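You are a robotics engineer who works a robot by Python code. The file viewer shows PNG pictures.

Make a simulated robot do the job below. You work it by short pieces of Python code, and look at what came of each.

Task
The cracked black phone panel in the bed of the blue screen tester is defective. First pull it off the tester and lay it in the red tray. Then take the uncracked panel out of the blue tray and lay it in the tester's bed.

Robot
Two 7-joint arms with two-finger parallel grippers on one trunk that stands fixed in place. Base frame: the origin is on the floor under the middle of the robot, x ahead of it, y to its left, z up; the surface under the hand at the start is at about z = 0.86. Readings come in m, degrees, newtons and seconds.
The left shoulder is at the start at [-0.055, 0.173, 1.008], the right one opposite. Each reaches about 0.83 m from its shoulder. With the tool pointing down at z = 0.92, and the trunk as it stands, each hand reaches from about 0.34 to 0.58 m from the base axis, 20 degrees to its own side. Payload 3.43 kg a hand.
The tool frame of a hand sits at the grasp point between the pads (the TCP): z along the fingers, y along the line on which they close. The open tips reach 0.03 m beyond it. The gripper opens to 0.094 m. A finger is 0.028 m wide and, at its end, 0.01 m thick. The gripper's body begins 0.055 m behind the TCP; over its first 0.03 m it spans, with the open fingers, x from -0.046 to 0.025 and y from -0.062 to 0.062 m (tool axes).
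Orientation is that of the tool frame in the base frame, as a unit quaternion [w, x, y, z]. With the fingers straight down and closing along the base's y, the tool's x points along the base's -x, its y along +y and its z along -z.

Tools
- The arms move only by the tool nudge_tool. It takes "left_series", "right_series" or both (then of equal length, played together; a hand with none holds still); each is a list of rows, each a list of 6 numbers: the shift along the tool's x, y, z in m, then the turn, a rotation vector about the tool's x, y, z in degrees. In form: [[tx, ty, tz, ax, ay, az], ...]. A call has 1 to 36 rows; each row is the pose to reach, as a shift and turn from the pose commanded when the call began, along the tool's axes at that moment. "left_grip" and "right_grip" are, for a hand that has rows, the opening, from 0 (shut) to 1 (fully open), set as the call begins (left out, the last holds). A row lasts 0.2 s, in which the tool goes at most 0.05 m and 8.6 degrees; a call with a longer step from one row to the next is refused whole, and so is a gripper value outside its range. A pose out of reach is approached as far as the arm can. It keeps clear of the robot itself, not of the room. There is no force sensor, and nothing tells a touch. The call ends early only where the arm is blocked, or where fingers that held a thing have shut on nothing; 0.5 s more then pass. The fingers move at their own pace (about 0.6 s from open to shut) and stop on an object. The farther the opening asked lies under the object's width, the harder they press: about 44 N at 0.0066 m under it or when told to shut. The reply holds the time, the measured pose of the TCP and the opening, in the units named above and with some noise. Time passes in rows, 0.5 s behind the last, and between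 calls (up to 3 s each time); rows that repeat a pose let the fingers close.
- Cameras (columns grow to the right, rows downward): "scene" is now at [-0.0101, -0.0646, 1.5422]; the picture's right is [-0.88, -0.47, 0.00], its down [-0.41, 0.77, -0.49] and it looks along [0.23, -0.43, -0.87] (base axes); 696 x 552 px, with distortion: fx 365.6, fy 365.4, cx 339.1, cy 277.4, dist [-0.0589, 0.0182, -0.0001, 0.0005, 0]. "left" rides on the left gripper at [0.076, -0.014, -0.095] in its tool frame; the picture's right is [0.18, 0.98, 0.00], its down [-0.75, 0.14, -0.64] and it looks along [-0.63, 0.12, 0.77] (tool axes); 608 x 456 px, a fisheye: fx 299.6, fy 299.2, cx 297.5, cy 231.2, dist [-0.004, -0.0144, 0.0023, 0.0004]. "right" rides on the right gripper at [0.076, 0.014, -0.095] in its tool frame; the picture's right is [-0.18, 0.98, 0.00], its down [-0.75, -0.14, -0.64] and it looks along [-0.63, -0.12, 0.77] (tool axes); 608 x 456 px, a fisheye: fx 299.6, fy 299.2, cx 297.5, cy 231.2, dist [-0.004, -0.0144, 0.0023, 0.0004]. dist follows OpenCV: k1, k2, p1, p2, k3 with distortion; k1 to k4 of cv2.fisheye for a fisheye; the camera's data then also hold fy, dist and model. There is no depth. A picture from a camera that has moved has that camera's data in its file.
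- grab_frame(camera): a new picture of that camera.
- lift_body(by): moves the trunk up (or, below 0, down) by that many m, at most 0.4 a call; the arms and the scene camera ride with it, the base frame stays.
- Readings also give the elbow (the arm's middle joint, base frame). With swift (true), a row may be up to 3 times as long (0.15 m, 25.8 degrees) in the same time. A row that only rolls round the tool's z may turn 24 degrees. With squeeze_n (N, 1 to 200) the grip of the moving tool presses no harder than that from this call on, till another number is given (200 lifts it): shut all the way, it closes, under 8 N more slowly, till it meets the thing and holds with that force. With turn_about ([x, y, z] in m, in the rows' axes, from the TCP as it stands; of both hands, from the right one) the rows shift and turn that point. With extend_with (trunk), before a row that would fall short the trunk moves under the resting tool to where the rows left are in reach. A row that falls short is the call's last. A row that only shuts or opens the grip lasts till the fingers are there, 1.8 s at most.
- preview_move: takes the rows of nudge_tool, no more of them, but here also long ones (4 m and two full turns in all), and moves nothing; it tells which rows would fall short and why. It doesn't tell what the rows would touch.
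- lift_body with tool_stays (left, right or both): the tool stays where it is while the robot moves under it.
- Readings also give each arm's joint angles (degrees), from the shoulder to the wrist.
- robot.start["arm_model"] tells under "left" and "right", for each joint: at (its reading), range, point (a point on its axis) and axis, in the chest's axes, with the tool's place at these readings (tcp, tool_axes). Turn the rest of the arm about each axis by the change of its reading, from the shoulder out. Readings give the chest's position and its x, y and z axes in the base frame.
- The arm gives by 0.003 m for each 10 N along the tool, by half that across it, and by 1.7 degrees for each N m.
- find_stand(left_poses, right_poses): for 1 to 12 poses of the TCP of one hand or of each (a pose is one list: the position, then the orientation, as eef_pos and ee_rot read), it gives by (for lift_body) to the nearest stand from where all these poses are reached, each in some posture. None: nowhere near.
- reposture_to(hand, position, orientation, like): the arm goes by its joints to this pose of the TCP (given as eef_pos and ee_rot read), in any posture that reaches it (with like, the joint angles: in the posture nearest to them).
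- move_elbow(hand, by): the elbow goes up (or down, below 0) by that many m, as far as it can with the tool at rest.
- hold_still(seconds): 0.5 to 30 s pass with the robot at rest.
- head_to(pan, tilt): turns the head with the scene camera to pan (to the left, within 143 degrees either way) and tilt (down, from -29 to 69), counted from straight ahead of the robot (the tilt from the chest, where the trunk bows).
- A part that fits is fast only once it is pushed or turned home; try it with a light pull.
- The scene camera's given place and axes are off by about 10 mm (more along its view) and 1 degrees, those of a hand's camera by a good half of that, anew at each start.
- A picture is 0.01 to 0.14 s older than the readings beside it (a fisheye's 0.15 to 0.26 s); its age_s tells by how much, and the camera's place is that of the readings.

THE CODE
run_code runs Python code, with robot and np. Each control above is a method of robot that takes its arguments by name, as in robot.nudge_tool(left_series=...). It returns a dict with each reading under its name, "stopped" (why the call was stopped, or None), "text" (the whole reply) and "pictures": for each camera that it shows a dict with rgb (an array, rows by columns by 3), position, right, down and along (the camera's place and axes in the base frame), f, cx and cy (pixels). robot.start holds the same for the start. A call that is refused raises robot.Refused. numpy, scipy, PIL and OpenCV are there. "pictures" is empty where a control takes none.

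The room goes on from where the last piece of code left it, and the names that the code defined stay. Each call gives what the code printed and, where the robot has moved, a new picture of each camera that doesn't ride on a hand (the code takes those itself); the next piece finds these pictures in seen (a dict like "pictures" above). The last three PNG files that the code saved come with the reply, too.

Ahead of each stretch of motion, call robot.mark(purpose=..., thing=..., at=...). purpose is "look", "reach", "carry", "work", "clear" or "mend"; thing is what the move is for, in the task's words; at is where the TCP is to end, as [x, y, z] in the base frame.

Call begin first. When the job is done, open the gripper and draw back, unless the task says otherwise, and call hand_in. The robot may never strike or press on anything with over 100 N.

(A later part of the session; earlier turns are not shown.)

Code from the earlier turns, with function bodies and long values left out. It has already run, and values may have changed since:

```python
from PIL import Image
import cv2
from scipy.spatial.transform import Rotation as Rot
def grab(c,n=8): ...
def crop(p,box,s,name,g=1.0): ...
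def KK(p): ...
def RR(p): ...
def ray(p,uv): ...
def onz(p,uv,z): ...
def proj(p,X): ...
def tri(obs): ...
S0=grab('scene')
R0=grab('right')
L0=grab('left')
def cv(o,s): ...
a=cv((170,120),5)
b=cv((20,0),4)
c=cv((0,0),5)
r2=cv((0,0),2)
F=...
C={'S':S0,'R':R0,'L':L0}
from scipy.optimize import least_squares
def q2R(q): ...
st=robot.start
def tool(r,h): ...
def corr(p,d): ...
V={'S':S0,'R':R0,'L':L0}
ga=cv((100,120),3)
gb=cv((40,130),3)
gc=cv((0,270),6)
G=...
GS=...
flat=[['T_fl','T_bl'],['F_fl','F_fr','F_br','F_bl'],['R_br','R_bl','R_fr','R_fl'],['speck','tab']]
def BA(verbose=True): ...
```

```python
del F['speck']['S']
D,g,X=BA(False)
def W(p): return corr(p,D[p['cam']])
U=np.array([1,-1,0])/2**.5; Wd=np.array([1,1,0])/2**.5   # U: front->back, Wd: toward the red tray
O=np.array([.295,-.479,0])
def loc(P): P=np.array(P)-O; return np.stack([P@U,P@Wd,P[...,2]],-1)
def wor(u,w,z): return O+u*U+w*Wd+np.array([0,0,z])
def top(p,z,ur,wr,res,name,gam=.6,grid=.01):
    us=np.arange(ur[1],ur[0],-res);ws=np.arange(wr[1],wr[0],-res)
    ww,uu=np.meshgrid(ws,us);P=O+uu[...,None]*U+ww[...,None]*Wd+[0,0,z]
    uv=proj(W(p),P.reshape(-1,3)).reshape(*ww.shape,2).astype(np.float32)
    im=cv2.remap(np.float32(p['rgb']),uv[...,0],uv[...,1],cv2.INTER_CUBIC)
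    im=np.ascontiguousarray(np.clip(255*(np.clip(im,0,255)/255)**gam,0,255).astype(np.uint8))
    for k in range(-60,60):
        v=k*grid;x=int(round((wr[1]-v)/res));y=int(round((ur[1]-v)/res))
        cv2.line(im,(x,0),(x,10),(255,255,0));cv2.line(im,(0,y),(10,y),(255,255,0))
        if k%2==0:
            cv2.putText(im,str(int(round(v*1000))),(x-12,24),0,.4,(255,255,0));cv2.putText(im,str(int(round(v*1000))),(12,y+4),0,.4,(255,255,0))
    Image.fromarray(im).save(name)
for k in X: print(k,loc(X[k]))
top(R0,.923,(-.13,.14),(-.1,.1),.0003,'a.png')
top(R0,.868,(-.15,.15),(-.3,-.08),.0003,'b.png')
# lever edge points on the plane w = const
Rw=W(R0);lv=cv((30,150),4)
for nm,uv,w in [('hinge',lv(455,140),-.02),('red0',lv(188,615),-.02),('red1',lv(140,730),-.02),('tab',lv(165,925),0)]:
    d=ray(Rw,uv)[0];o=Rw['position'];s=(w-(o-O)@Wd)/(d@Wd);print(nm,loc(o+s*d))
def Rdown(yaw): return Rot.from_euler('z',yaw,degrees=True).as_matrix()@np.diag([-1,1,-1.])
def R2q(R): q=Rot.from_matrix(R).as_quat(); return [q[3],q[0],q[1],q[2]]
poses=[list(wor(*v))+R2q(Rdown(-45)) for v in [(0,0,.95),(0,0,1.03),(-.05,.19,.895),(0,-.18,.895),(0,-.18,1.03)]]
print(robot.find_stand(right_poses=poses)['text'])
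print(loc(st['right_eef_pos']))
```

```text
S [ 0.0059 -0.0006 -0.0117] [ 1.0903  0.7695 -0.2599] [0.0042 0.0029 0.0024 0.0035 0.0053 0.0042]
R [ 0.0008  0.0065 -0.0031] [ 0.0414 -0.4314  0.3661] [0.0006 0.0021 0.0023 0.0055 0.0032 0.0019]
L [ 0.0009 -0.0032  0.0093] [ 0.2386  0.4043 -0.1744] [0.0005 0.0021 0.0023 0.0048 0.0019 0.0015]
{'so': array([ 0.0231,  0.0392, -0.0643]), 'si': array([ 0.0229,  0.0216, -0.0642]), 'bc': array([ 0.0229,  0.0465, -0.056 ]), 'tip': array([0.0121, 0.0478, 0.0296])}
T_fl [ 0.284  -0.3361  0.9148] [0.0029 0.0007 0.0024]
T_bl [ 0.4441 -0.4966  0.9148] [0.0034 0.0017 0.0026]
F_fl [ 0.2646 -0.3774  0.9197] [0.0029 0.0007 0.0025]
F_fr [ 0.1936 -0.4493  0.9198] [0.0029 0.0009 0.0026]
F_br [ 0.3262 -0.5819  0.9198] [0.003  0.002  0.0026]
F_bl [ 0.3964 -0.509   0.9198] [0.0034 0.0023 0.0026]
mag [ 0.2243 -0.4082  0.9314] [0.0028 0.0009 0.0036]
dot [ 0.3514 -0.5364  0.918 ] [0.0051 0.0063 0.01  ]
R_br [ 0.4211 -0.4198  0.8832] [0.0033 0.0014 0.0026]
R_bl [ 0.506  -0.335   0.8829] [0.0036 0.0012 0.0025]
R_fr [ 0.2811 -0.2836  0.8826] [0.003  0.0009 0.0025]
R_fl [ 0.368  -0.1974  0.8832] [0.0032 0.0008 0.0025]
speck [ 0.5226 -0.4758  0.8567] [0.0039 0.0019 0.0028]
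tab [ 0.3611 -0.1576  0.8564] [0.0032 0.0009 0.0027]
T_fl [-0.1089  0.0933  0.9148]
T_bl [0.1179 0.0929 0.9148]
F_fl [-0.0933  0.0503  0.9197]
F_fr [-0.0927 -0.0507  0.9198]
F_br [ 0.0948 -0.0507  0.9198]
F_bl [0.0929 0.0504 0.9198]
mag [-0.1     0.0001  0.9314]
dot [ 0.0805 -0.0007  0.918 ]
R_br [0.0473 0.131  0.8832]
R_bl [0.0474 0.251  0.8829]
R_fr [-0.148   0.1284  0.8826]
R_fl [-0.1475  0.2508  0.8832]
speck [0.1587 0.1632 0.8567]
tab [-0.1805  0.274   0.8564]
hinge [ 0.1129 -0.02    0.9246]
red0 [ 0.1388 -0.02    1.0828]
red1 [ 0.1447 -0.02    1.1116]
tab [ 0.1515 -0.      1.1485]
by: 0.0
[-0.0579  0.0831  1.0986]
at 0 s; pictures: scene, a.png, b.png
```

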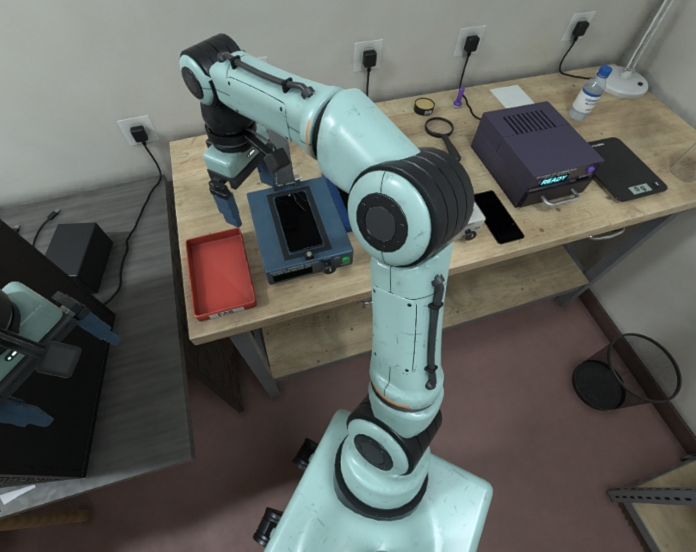

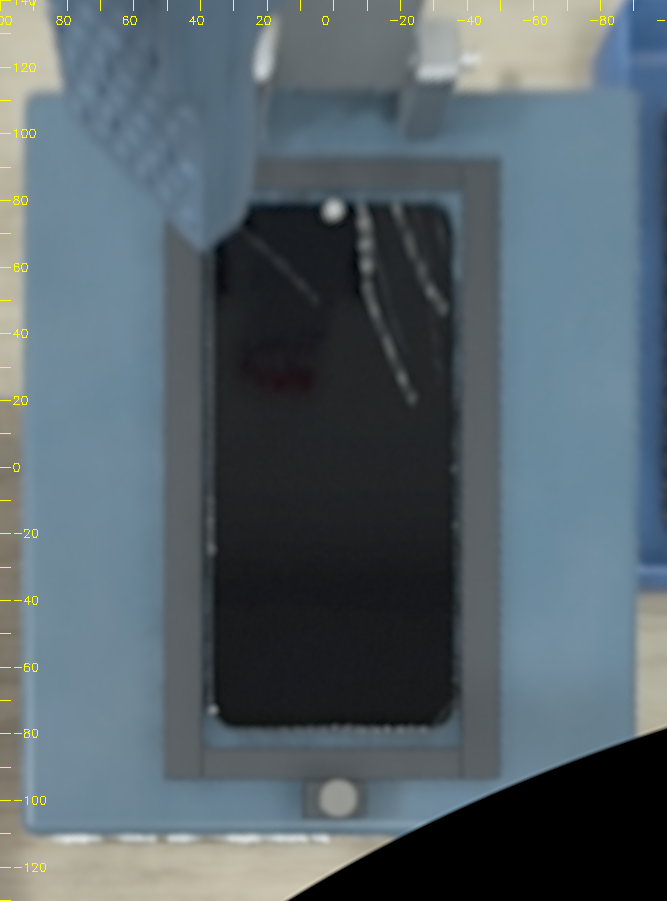

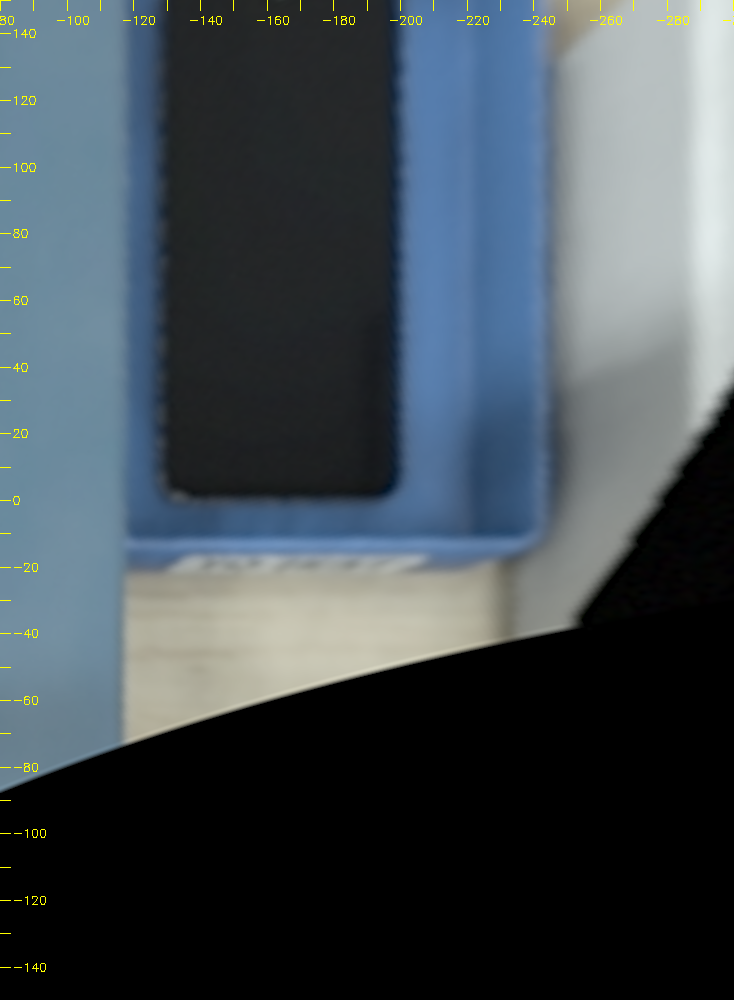

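```python
from scipy.spatial.transform import Slerp
cmd=[np.array(st['right_eef_pos'],float),Rdown(0)]
def rows_of(poses):
    return [list(cmd[1].T@(p-cmd[0]))+list(Rot.from_matrix(cmd[1].T@R).as_rotvec(degrees=True)) for p,R in poses]
def path(pts,R1,n,rad=.03):
    P=[cmd[0]]+[np.array(p,float) for p in pts];Q=[P[0]]
    for i in range(1,len(P)-1):
        d0=P[i]-P[i-1];d1=P[i+1]-P[i];l0=np.linalg.norm(d0);l1=np.linalg.norm(d1)
        A=P[i]-d0/l0*min(rad,l0/2);B=P[i]+d1/l1*min(rad,l1/2)
        Q+=[(1-t)**2*A+2*t*(1-t)*P[i]+t*t*B for t in np.linspace(0,1,15)]
    Q=np.array(Q+[P[-1]]);s=np.r_[0,np.cumsum(np.linalg.norm(np.diff(Q,axis=0),axis=1)+1e-12)];s/=s[-1]
    t=np.arange(1,n+1)/n;e=(1-np.cos(np.pi*t))/2
    sl=Slerp([0,1],Rot.from_matrix([cmd[1],R1]))
    return [(np.array([np.interp(k,s,Q[:,j]) for j in range(3)]),sl(min(k,1)).as_matrix()) for k in e]
def show(r):
    t,R=tool(r,'right');print('stopped',r['stopped'],'loc',loc(t),'cmd',loc(cmd[0]),'rot err',Rot.from_matrix(cmd[1].T@R).as_rotvec(degrees=True).round(2),'grip',r['right_grip_width'],'q',r['right_joint angles'],'elbow',r['right_elbow'],'chest',r['chest position'])
def go(poses,**kw):
    global last
    r=robot.nudge_tool(right_series=[[float(v) for v in x] for x in rows_of(poses)],**kw)
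    cmd[0],cmd[1]=poses[-1];last=r;show(r)
    if r['stopped']: print(r['text'])
    return r
tR0,RtR0=R0['tool'];mount=(RtR0.T@(R0['position']-tR0),RtR0.T@RR(R0))
def grabR(n=8):
    p=grab('right',n);p['cam']='R';Rt=RR(p)@mount[1].T;p['tool']=(p['position']-Rt@mount[0],Rt);return p
def grabS(n=8):
    p=grab('scene',n);p['cam']='S';return p
tgt=wor(0,0,1.005)
ps=path([wor(0,0,1.04),tgt],Rdown(-45),11)
print(robot.preview_move(right_series=rows_of(ps))['text'])
robot.mark(purpose='reach',thing='cracked black phone panel',at=list(wor(0,0,.952)))
r=go(ps);print(r['text'])
R1=grabR();S1=grabS();print(loc(R1['tool'][0]))
crop(R1,(0,0,608,456),2.5,'a.png',.6)
```

```text
every row is in reach
stopped None loc [0.0006 0.0004 1.0045] cmd [0.    0.    1.005] rot err [-0.11  0.04 -0.08] grip 0.094 q [19.5, 8.1, -14.8, 84.5, -10.3, 69.9, 11.7] elbow [0.054, -0.3132, 1.2793] chest [-0.0841, 0.0008, 1.0127]
t: 2.6
left_eef_pos: [0.2958, -0.0211, 1.1653]
left_ee_rot: [0.0, 0.0, 1.0, 0.0]
left_grip_width: 0.0941
left_joint angles: [-53.9, 19.6, -9.4, 72.9, -16.7, 96.0, 42.8]
left_elbow: [0.074, 0.1715, 1.3061]
right_eef_pos: [0.2957, -0.4792, 1.0045]
right_ee_rot: [0.0, 0.382, 0.924, 0.001]
right_grip_width: 0.094
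right_joint angles: [19.5, 8.1, -14.8, 84.5, -10.3, 69.9, 11.7]
right_elbow: [0.054, -0.3132, 1.2793]
right joints allow a turn about the tool's z of: [160.0, -180.0]
trunk travel left (down, up): [-0.285, 0.051]
chest position: [-0.0841, 0.0008, 1.0127]
chest axes: [[0.9903, 0.0, -0.1388], [0.0, 1.0, 0.0], [0.1388, 0.0, 0.9903]]
head pan, tilt: [-62.2, 60.9]
[0.0004 0.0009 1.005 ]
at 3 s; pictures: scene, a.png
```

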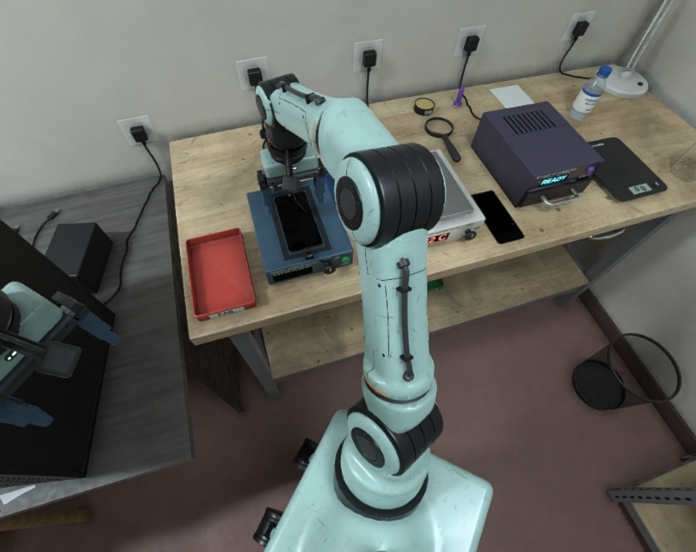

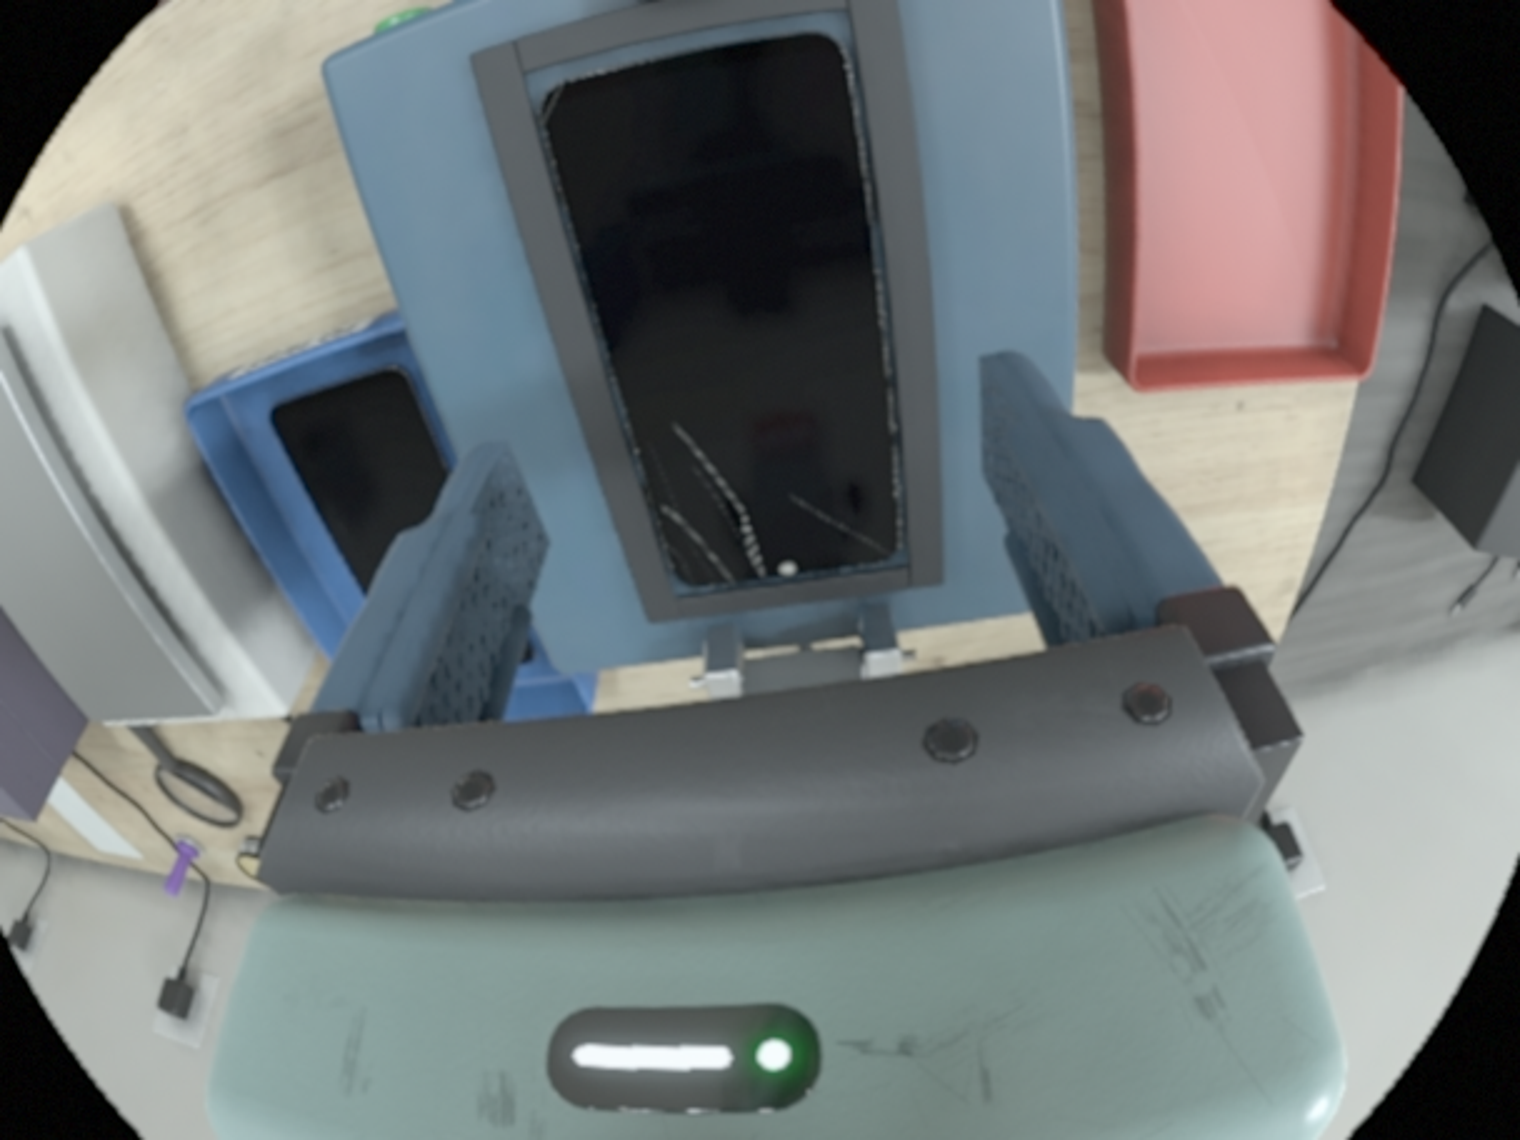

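```python
crop(R1,(180,0,380,70),7,'a.png',.6)
crop(R1,(240,160,390,290),8,'b.png',.6)
crop(R0,(115,100,215,200),10,'c.png',.6)
```

```text
at 3 s; pictures: a.png, b.png, c.png
```

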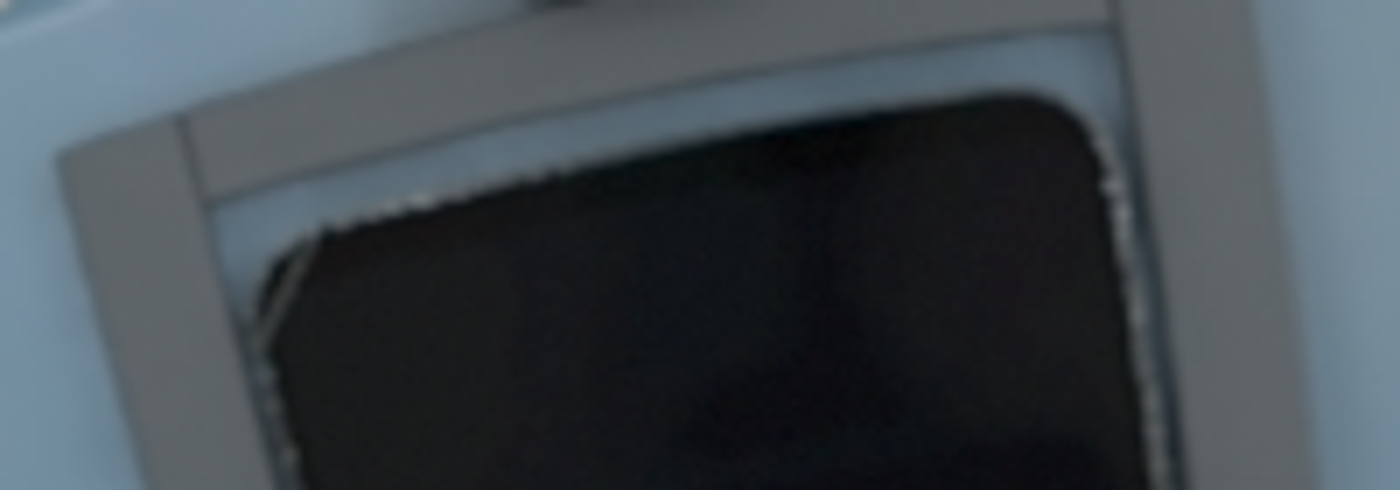

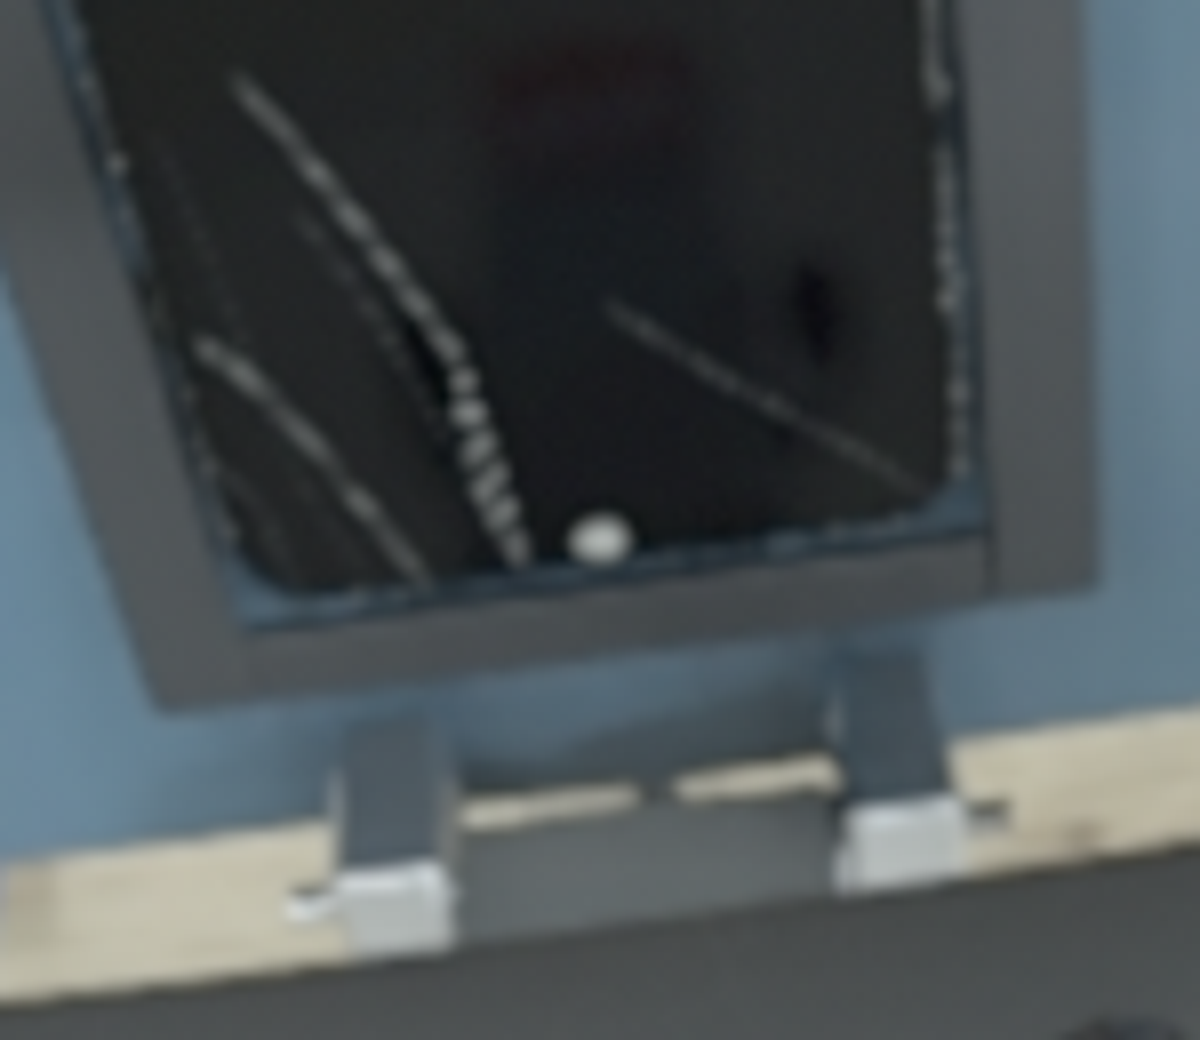

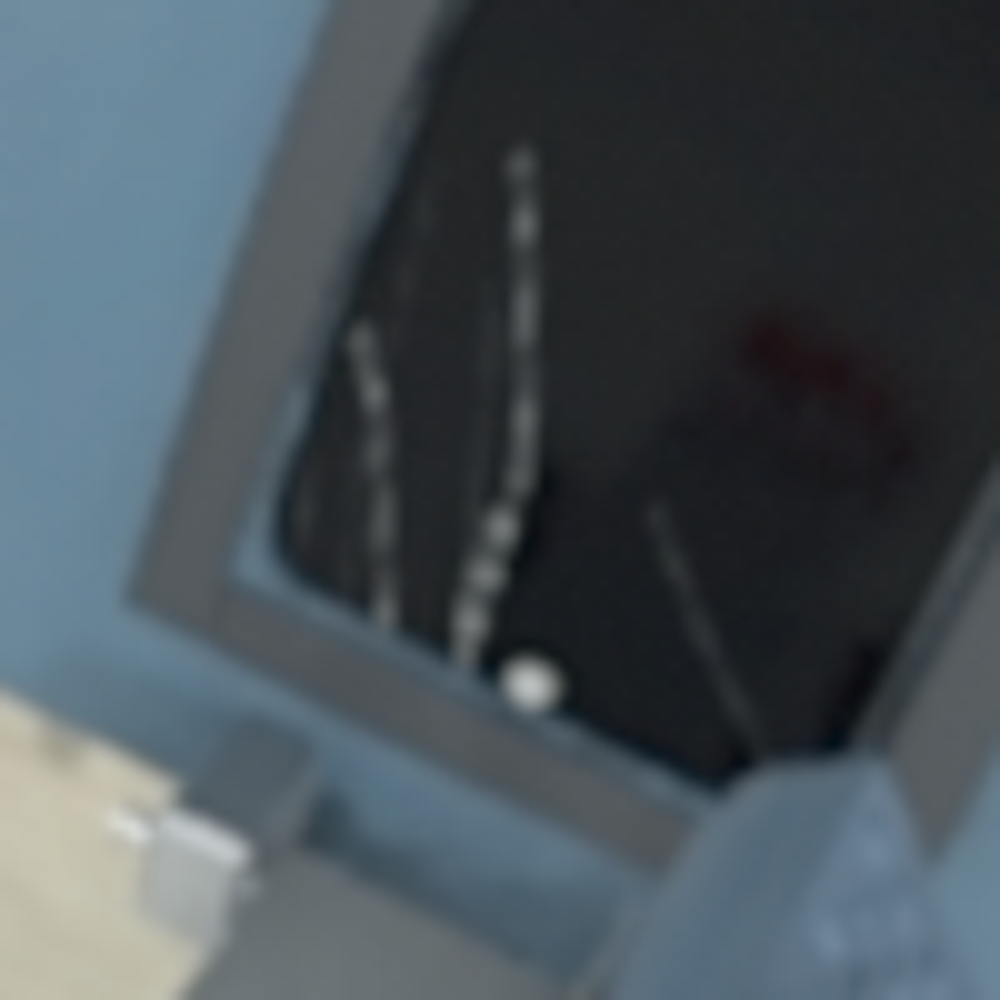

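```python
V['R1']=R1
a1=cv((180,0),7);b1=cv((240,160),8);c0=cv((115,100),10);f1=cv((0,0),2.5)
F['F_fr']['R1']=a1(56,158);F['F_br']['R1']=b1(156,714);F['F_bl']['R1']=b1(1102,584);F['F_br']['R']=c0(123,600)
F['dot']['R1']=b1(601,539);F['dot']['R']=c0(531,684)
F['cr1']=dict(R=c0(521,148),R1=b1(235,73));F['cr2']=dict(R=c0(358,324),R1=b1(196,341));F['cr3']=dict(R=c0(652,505),R1=b1(605,303))
F['I_br']=dict(R=c0(227,576),R1=b1(240,625))
F['I_fr']=dict(R=b(724,66),R1=a1(209,205));F['I_fl']=dict(R=b(1019,219),R1=a1(1117,27))
F['J_fr']=dict(R=b(742,32),R1=a1(182,118))
F['R_br']['R1']=f1(1131,391);F['R_bl']['R1']=f1(1371,379);F['speck']['R1']=f1(1240,405)
F['speck2']=dict(R=b(1187,851),R1=f1(1240,405));del F['speck']['R1']
F['T_fr']=dict(S=a(915,652),R1=f1(324,66))
F['T_br']=dict(R=b(306,638),R1=f1(560,676))
F['B_fr']=dict(R=b(170,78),R1=f1(187,408))
F['hinge']=dict(R=c0(160,812),R1=b1(337,873))
flat[0]+=['T_fr','T_br']
D,g,X=BA()
for k in X: print(k,loc(X[k]))
```

```text
S {'T_fl': (-0.0, -0.2), 'T_bl': (-0.4, -0.5), 'F_fl': (-0.2, 0.3), 'F_fr': (-0.2, 0.1), 'F_br': (0.6, -0.2), 'F_bl': (0.2, -0.4), 'mag': (-0.0, 0.0), 'dot': (0.4, 0.5), 'R_br': (-0.0, -0.2), 'R_bl': (-0.1, -0.1), 'R_fr': (0.2, -0.0), 'R_fl': (0.2, 0.6), 'tab': (0.2, 0.4), 'T_fr': (-0.7, 0.0)}
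R {'T_fl': (-0.0, 0.1), 'T_bl': (-0.1, -0.1), 'F_fl': (-0.2, -0.2), 'F_fr': (0.9, 0.0), 'F_br': (-0.2, -1.4), 'mag': (-0.0, -0.0), 'dot': (-0.4, -0.1), 'R_br': (-2.7, 0.2), 'R_bl': (-0.7, 0.4), 'R_fr': (0.4, 0.5), 'R_fl': (-0.4, 0.9), 'speck': (-0.1, -0.2), 'tab': (0.3, 0.0), 'cr1': (0.3, -0.6), 'cr2': (-0.6, -0.1), 'cr3': (0.2, -0.1), 'I_br': (-0.7, -0.2), 'I_fr': (0.9, 0.3), 'I_fl': (0.2, 0.8), 'J_fr': (1.1, 0.4), 'speck2': (-0.3, 0.5), 'T_br': (-0.6, -1.2), 'B_fr': (0.7, -0.8), 'hinge': (-0.3, -0.1)}
L {'T_fl': (0.2, -0.1), 'T_bl': (0.3, -0.3), 'F_fl': (0.1, 0.4), 'F_bl': (-0.2, -0.2), 'R_br': (-0.3, 0.2), 'R_bl': (0.1, 0.4), 'R_fr': (-0.5, -0.6), 'R_fl': (0.3, -0.4), 'speck': (0.2, 0.2), 'tab': (-0.5, 0.2)}
R1 {'F_fr': (-0.3, 0.3), 'F_br': (1.0, 0.2), 'F_bl': (0.2, -0.0), 'dot': (0.4, 0.1), 'R_br': (0.4, -0.9), 'R_bl': (-0.2, -3.5), 'cr1': (0.1, 0.4), 'cr2': (0.3, -0.1), 'cr3': (-0.1, 0.1), 'I_br': (0.4, -0.1), 'I_fr': (-0.4, 0.1), 'I_fl': (-0.3, -0.2), 'J_fr': (-0.5, 0.1), 'speck2': (0.0, -0.5), 'T_fr': (-0.2, 0.0), 'T_br': (0.8, 0.2), 'B_fr': (0.0, 2.1), 'hinge': (0.2, -0.1)}
so R [-0.  -0.4  0.   0.4]
so L [ 0.  -0.1  0.   0.1]
si R [-0.1  0.2  0.1  0.1]
si L [ 0.2 -0.1  0.  -0.2]
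bc R [-0.1  0.2 -0.3 -0.4]
bc L [-0.3  0.  -0.2  0.1]
tip R [ 0.5 -0.  -0.1 -0.4]
tip L [ 0.1  0.4  0.3 -0.2]
GS tip [-0.4 -0.3]
GS tip [-0.7 -0.1]
GS tip [ 0.2 -1.4]
GS so [0.2 0.2]
GS si [0.5 0.1]
S [ 0.007   0.0031 -0.01  ] [1.3331 0.5466 0.1769] [0.0038 0.0027 0.0021 0.0031 0.0048 0.0039]
R [ 0.0011  0.006  -0.0026] [-0.3746 -0.5042  0.4032] [0.0005 0.0015 0.0016 0.0042 0.003  0.0019]
L [ 0.0008 -0.0036  0.0099] [-0.1342  0.3537 -0.1881] [0.0003 0.0014 0.0015 0.0038 0.0019 0.0013]
{'so': array([ 0.0228,  0.0393, -0.0639]), 'si': array([ 0.0225,  0.0216, -0.0637]), 'bc': array([ 0.0225,  0.0466, -0.0555]), 'tip': array([0.0114, 0.0477, 0.0295])}
T_fl [ 0.2862 -0.3364  0.9136] [0.0009 0.0006 0.0023]
T_bl [ 0.4473 -0.4984  0.9136] [0.0016 0.0015 0.0024]
F_fl [ 0.2667 -0.3779  0.9181] [0.0009 0.0007 0.0023]
F_fr [ 0.1957 -0.449   0.9181] [0.0006 0.0008 0.0023]
F_br [ 0.3266 -0.5838  0.918 ] [0.0012 0.0017 0.0024]
F_bl [ 0.3992 -0.5124  0.9179] [0.0013 0.0013 0.0024]
mag [ 0.2261 -0.4087  0.9292] [0.0008 0.0009 0.0035]
dot [ 0.3586 -0.5457  0.9047] [0.0042 0.0056 0.0088]
R_br [ 0.4247 -0.4237  0.8813] [0.0014 0.0012 0.0024]
R_bl [ 0.5107 -0.3367  0.8817] [0.0019 0.0012 0.0024]
R_fr [ 0.2837 -0.2839  0.8812] [0.0011 0.0008 0.0024]
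R_fl [ 0.3711 -0.1977  0.882 ] [0.0014 0.0009 0.0024]
speck [ 0.5264 -0.4773  0.8563] [0.0022 0.0018 0.0027]
tab [ 0.364  -0.1579  0.856 ] [0.0014 0.0009 0.0027]
cr1 [ 0.2955 -0.5172  0.908 ] [0.0094 0.023  0.0446]
cr2 [ 0.3149 -0.5622  0.8818] [0.0068 0.0171 0.0265]
cr3 [ 0.3444 -0.5253  0.8957] [0.0048 0.0062 0.0118]
I_br [ 0.3398 -0.5938  0.8853] [0.005  0.0109 0.0139]
I_fr [ 0.2107 -0.4467  0.919 ] [0.0011 0.0012 0.0055]
I_fl [ 0.2666 -0.3925  0.9141] [0.0008 0.0006 0.0042]
J_fr [ 0.2039 -0.441   0.9171] [0.0012 0.0011 0.0054]
speck2 [ 0.5084 -0.3916  0.8392] [0.0059 0.0013 0.0065]
T_fr [ 0.1556 -0.4675  0.9134] [0.001  0.0009 0.0024]
T_br [ 0.3132 -0.6328  0.9136] [0.0012 0.0023 0.0024]
B_fr [ 0.1213 -0.6304  0.8782] [0.006  0.01   0.0108]
hinge [ 0.3557 -0.5948  0.9177] [0.0036 0.0067 0.0076]
T_fl [-0.107   0.0946  0.9136]
T_bl [0.1214 0.094  0.9136]
F_fl [-0.0915  0.0515  0.9181]
F_fr [-0.0915 -0.049   0.9181]
F_br [ 0.0964 -0.0518  0.918 ]
F_bl [0.0973 0.05   0.9179]
mag [-0.0984  0.001   0.9292]
dot [ 0.0921 -0.0022  0.9047]
R_br [0.0526 0.1308 0.8813]
R_bl [0.0519 0.2531 0.8817]
R_fr [-0.1459  0.13    0.8812]
R_fl [-0.1451  0.2527  0.882 ]
speck [0.1624 0.1648 0.8563]
tab [-0.1782  0.2758  0.856 ]
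cr1 [ 0.0274 -0.0267  0.908 ]
cr2 [ 0.0729 -0.0447  0.8818]
cr3 [0.0677 0.0022 0.8957]
I_br [ 0.1128 -0.0495  0.8853]
I_fr [-0.0824 -0.0368  0.919 ]
I_fl [-0.0812  0.0411  0.9141]
J_fr [-0.0913 -0.0376  0.9171]
speck2 [0.0891 0.2127 0.8392]
T_fr [-0.1067 -0.0904  0.9134]
T_br [ 0.1217 -0.0959  0.9136]
B_fr [-0.0158 -0.2299  0.8782]
hinge [ 0.1248 -0.0389  0.9177]
at 3 s; pictures: none, as the robot has not moved
```

```python
top(R1,.918,(-.11,.11),(-.06,.06),.0002,'a.png',.5)
top(R0,.918,(-.11,.11),(-.06,.06),.0002,'b.png',.5)
top(S1,.918,(-.11,.11),(-.06,.06),.0002,'c.png',.5)
Image.fromarray(np.hstack([np.array(Image.open(n)) for n in ['a.png','b.png','c.png']])).save('a.png')
crop(L0,(0,30,70,160),10,'b.png',.6)
crop(R1,(60,110,200,270),7,'c.png',.5)
```

```text
at 3 s; pictures: a.png, b.png, c.png
```

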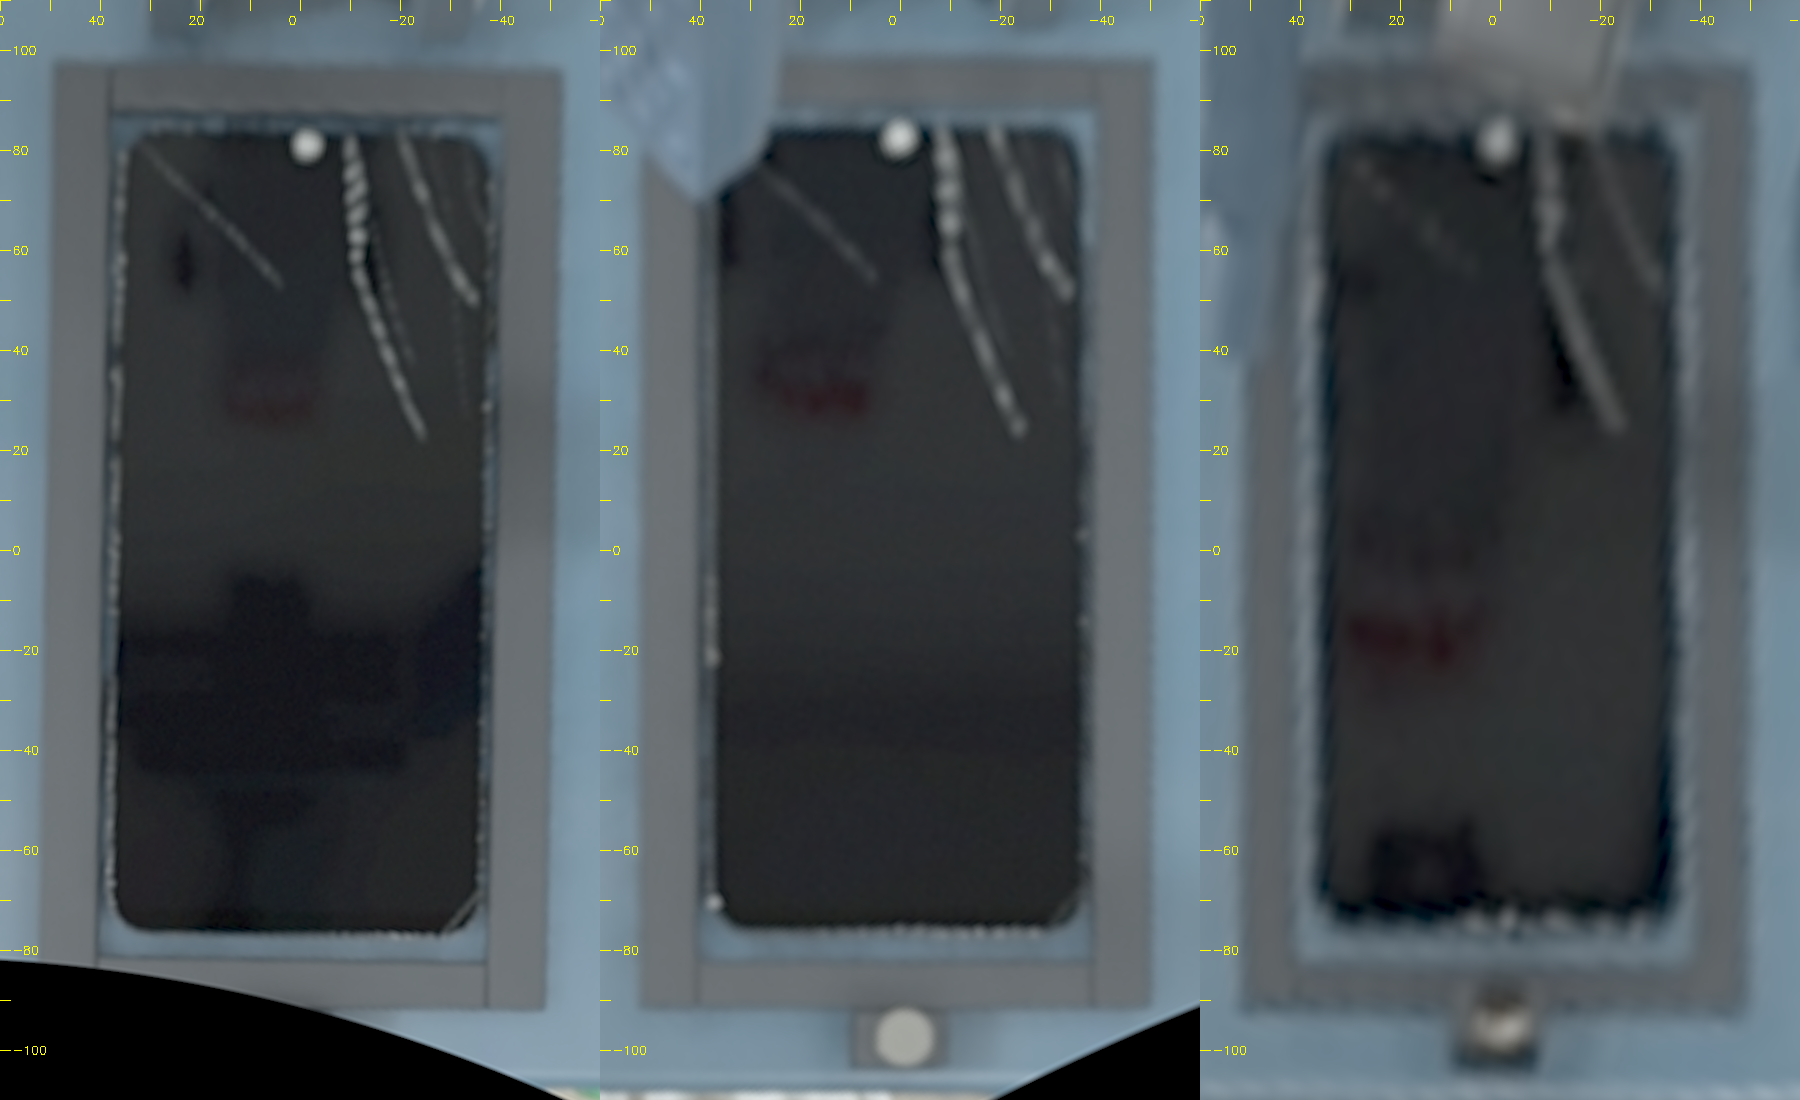

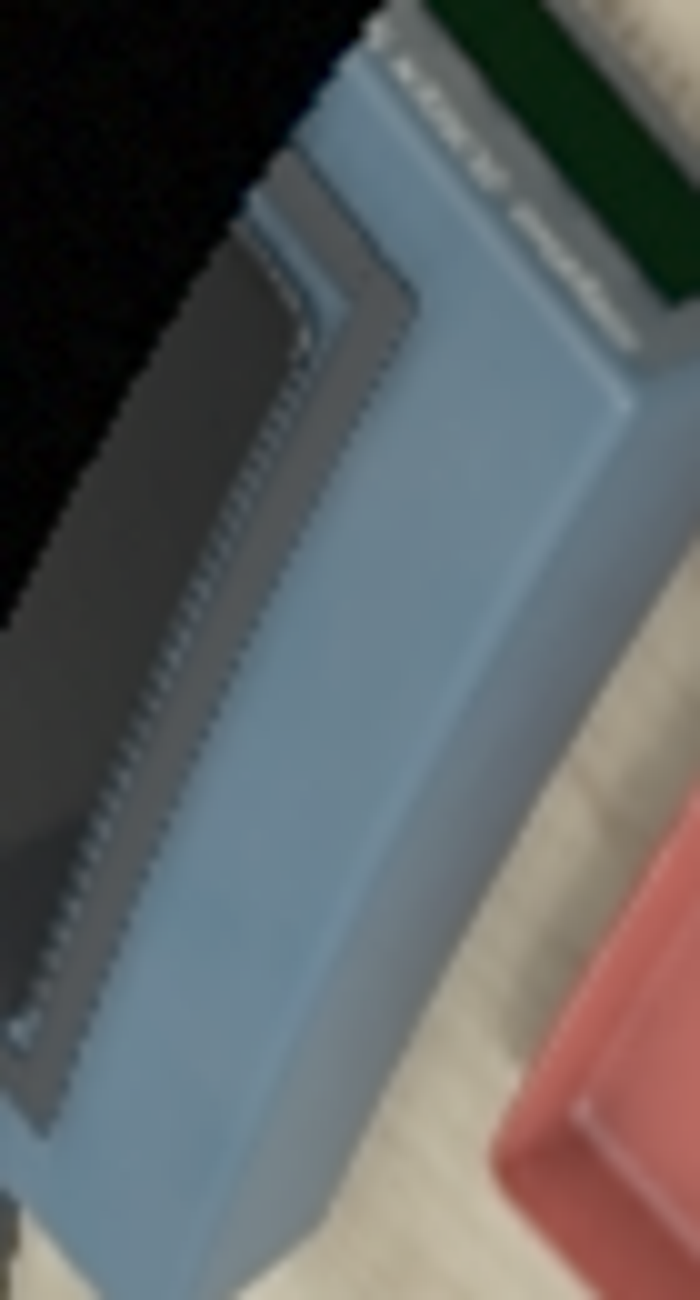

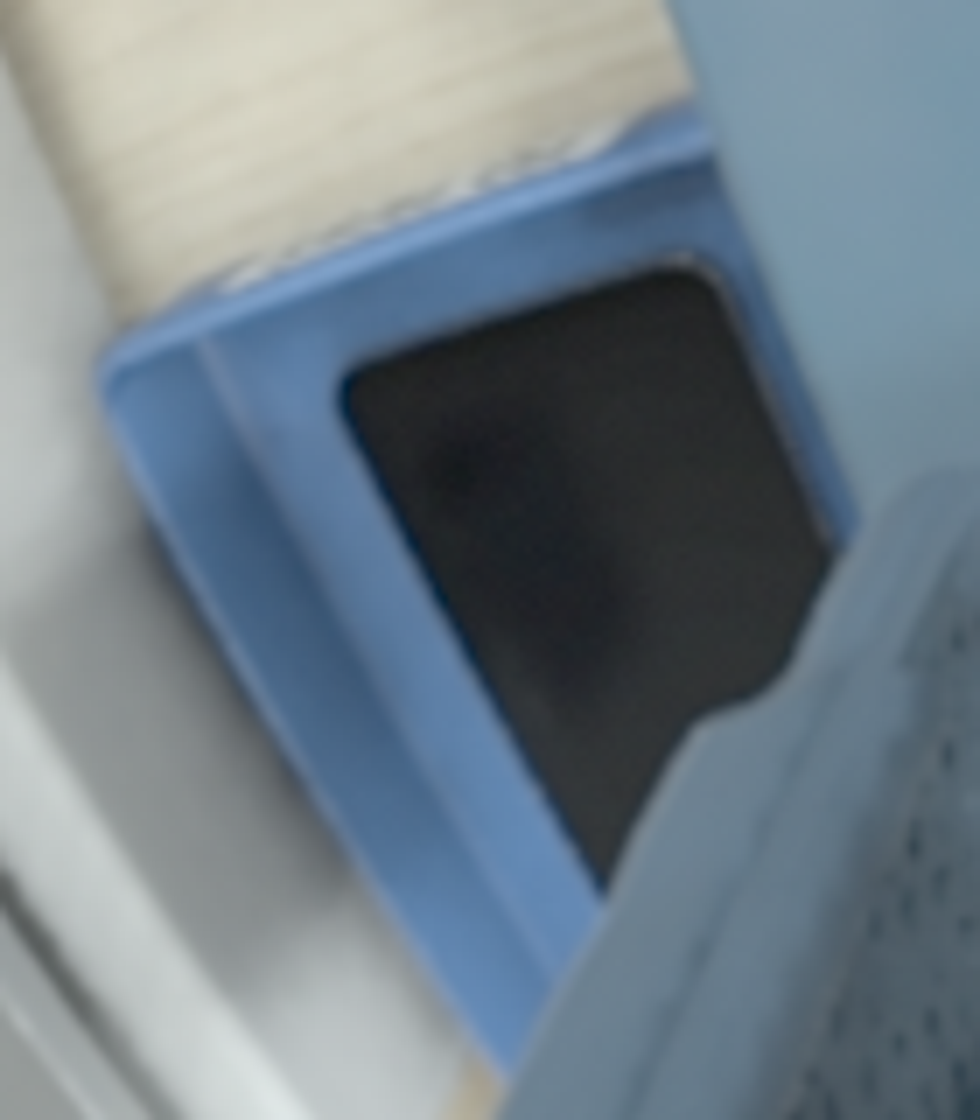

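```python
R1b=grabR();print(loc(R1b['tool'][0]),Rot.from_matrix(cmd[1].T@R1b['tool'][1]).as_rotvec(degrees=True),Rot.from_matrix(cmd[1].T@R1['tool'][1]).as_rotvec(degrees=True))
print(np.abs(R1b['rgb']-R1['rgb']).mean())
for i in range(4):
    r=robot.grab_frame(camera='right');p=r['pictures']['right'];print(r.keys() if i==0 else '',p['position'],p['right'],p['age_s'])
top(R1,.918,(-.11,.11),(-.06,.06),.0002,'a.png',.5)
top(R1b,.918,(-.11,.11),(-.06,.06),.0002,'b.png',.5)
Image.fromarray(np.hstack([np.array(Image.open(n)) for n in ['a.png','b.png']])).save('a.png')
import os;os.remove('b.png')
```

```text
[0.0004 0.0009 1.005 ] [-0.1666  0.0102 -0.1806] [-0.1666  0.0102 -0.1806]
1.7061974597953216
dict_keys(['stopped', 'text', 'taken', 'pictures']) [ 0.2515 -0.415   1.0996] [0.8243 0.5661 0.0012] 0.248
 [ 0.2515 -0.415   1.0996] [0.8243 0.5661 0.0012] 0.248
 [ 0.2515 -0.415   1.0996] [0.8243 0.5661 0.0012] 0.248
 [ 0.2515 -0.415   1.0996] [0.8243 0.5661 0.0012] 0.248
at 3 s; pictures: a.png
```

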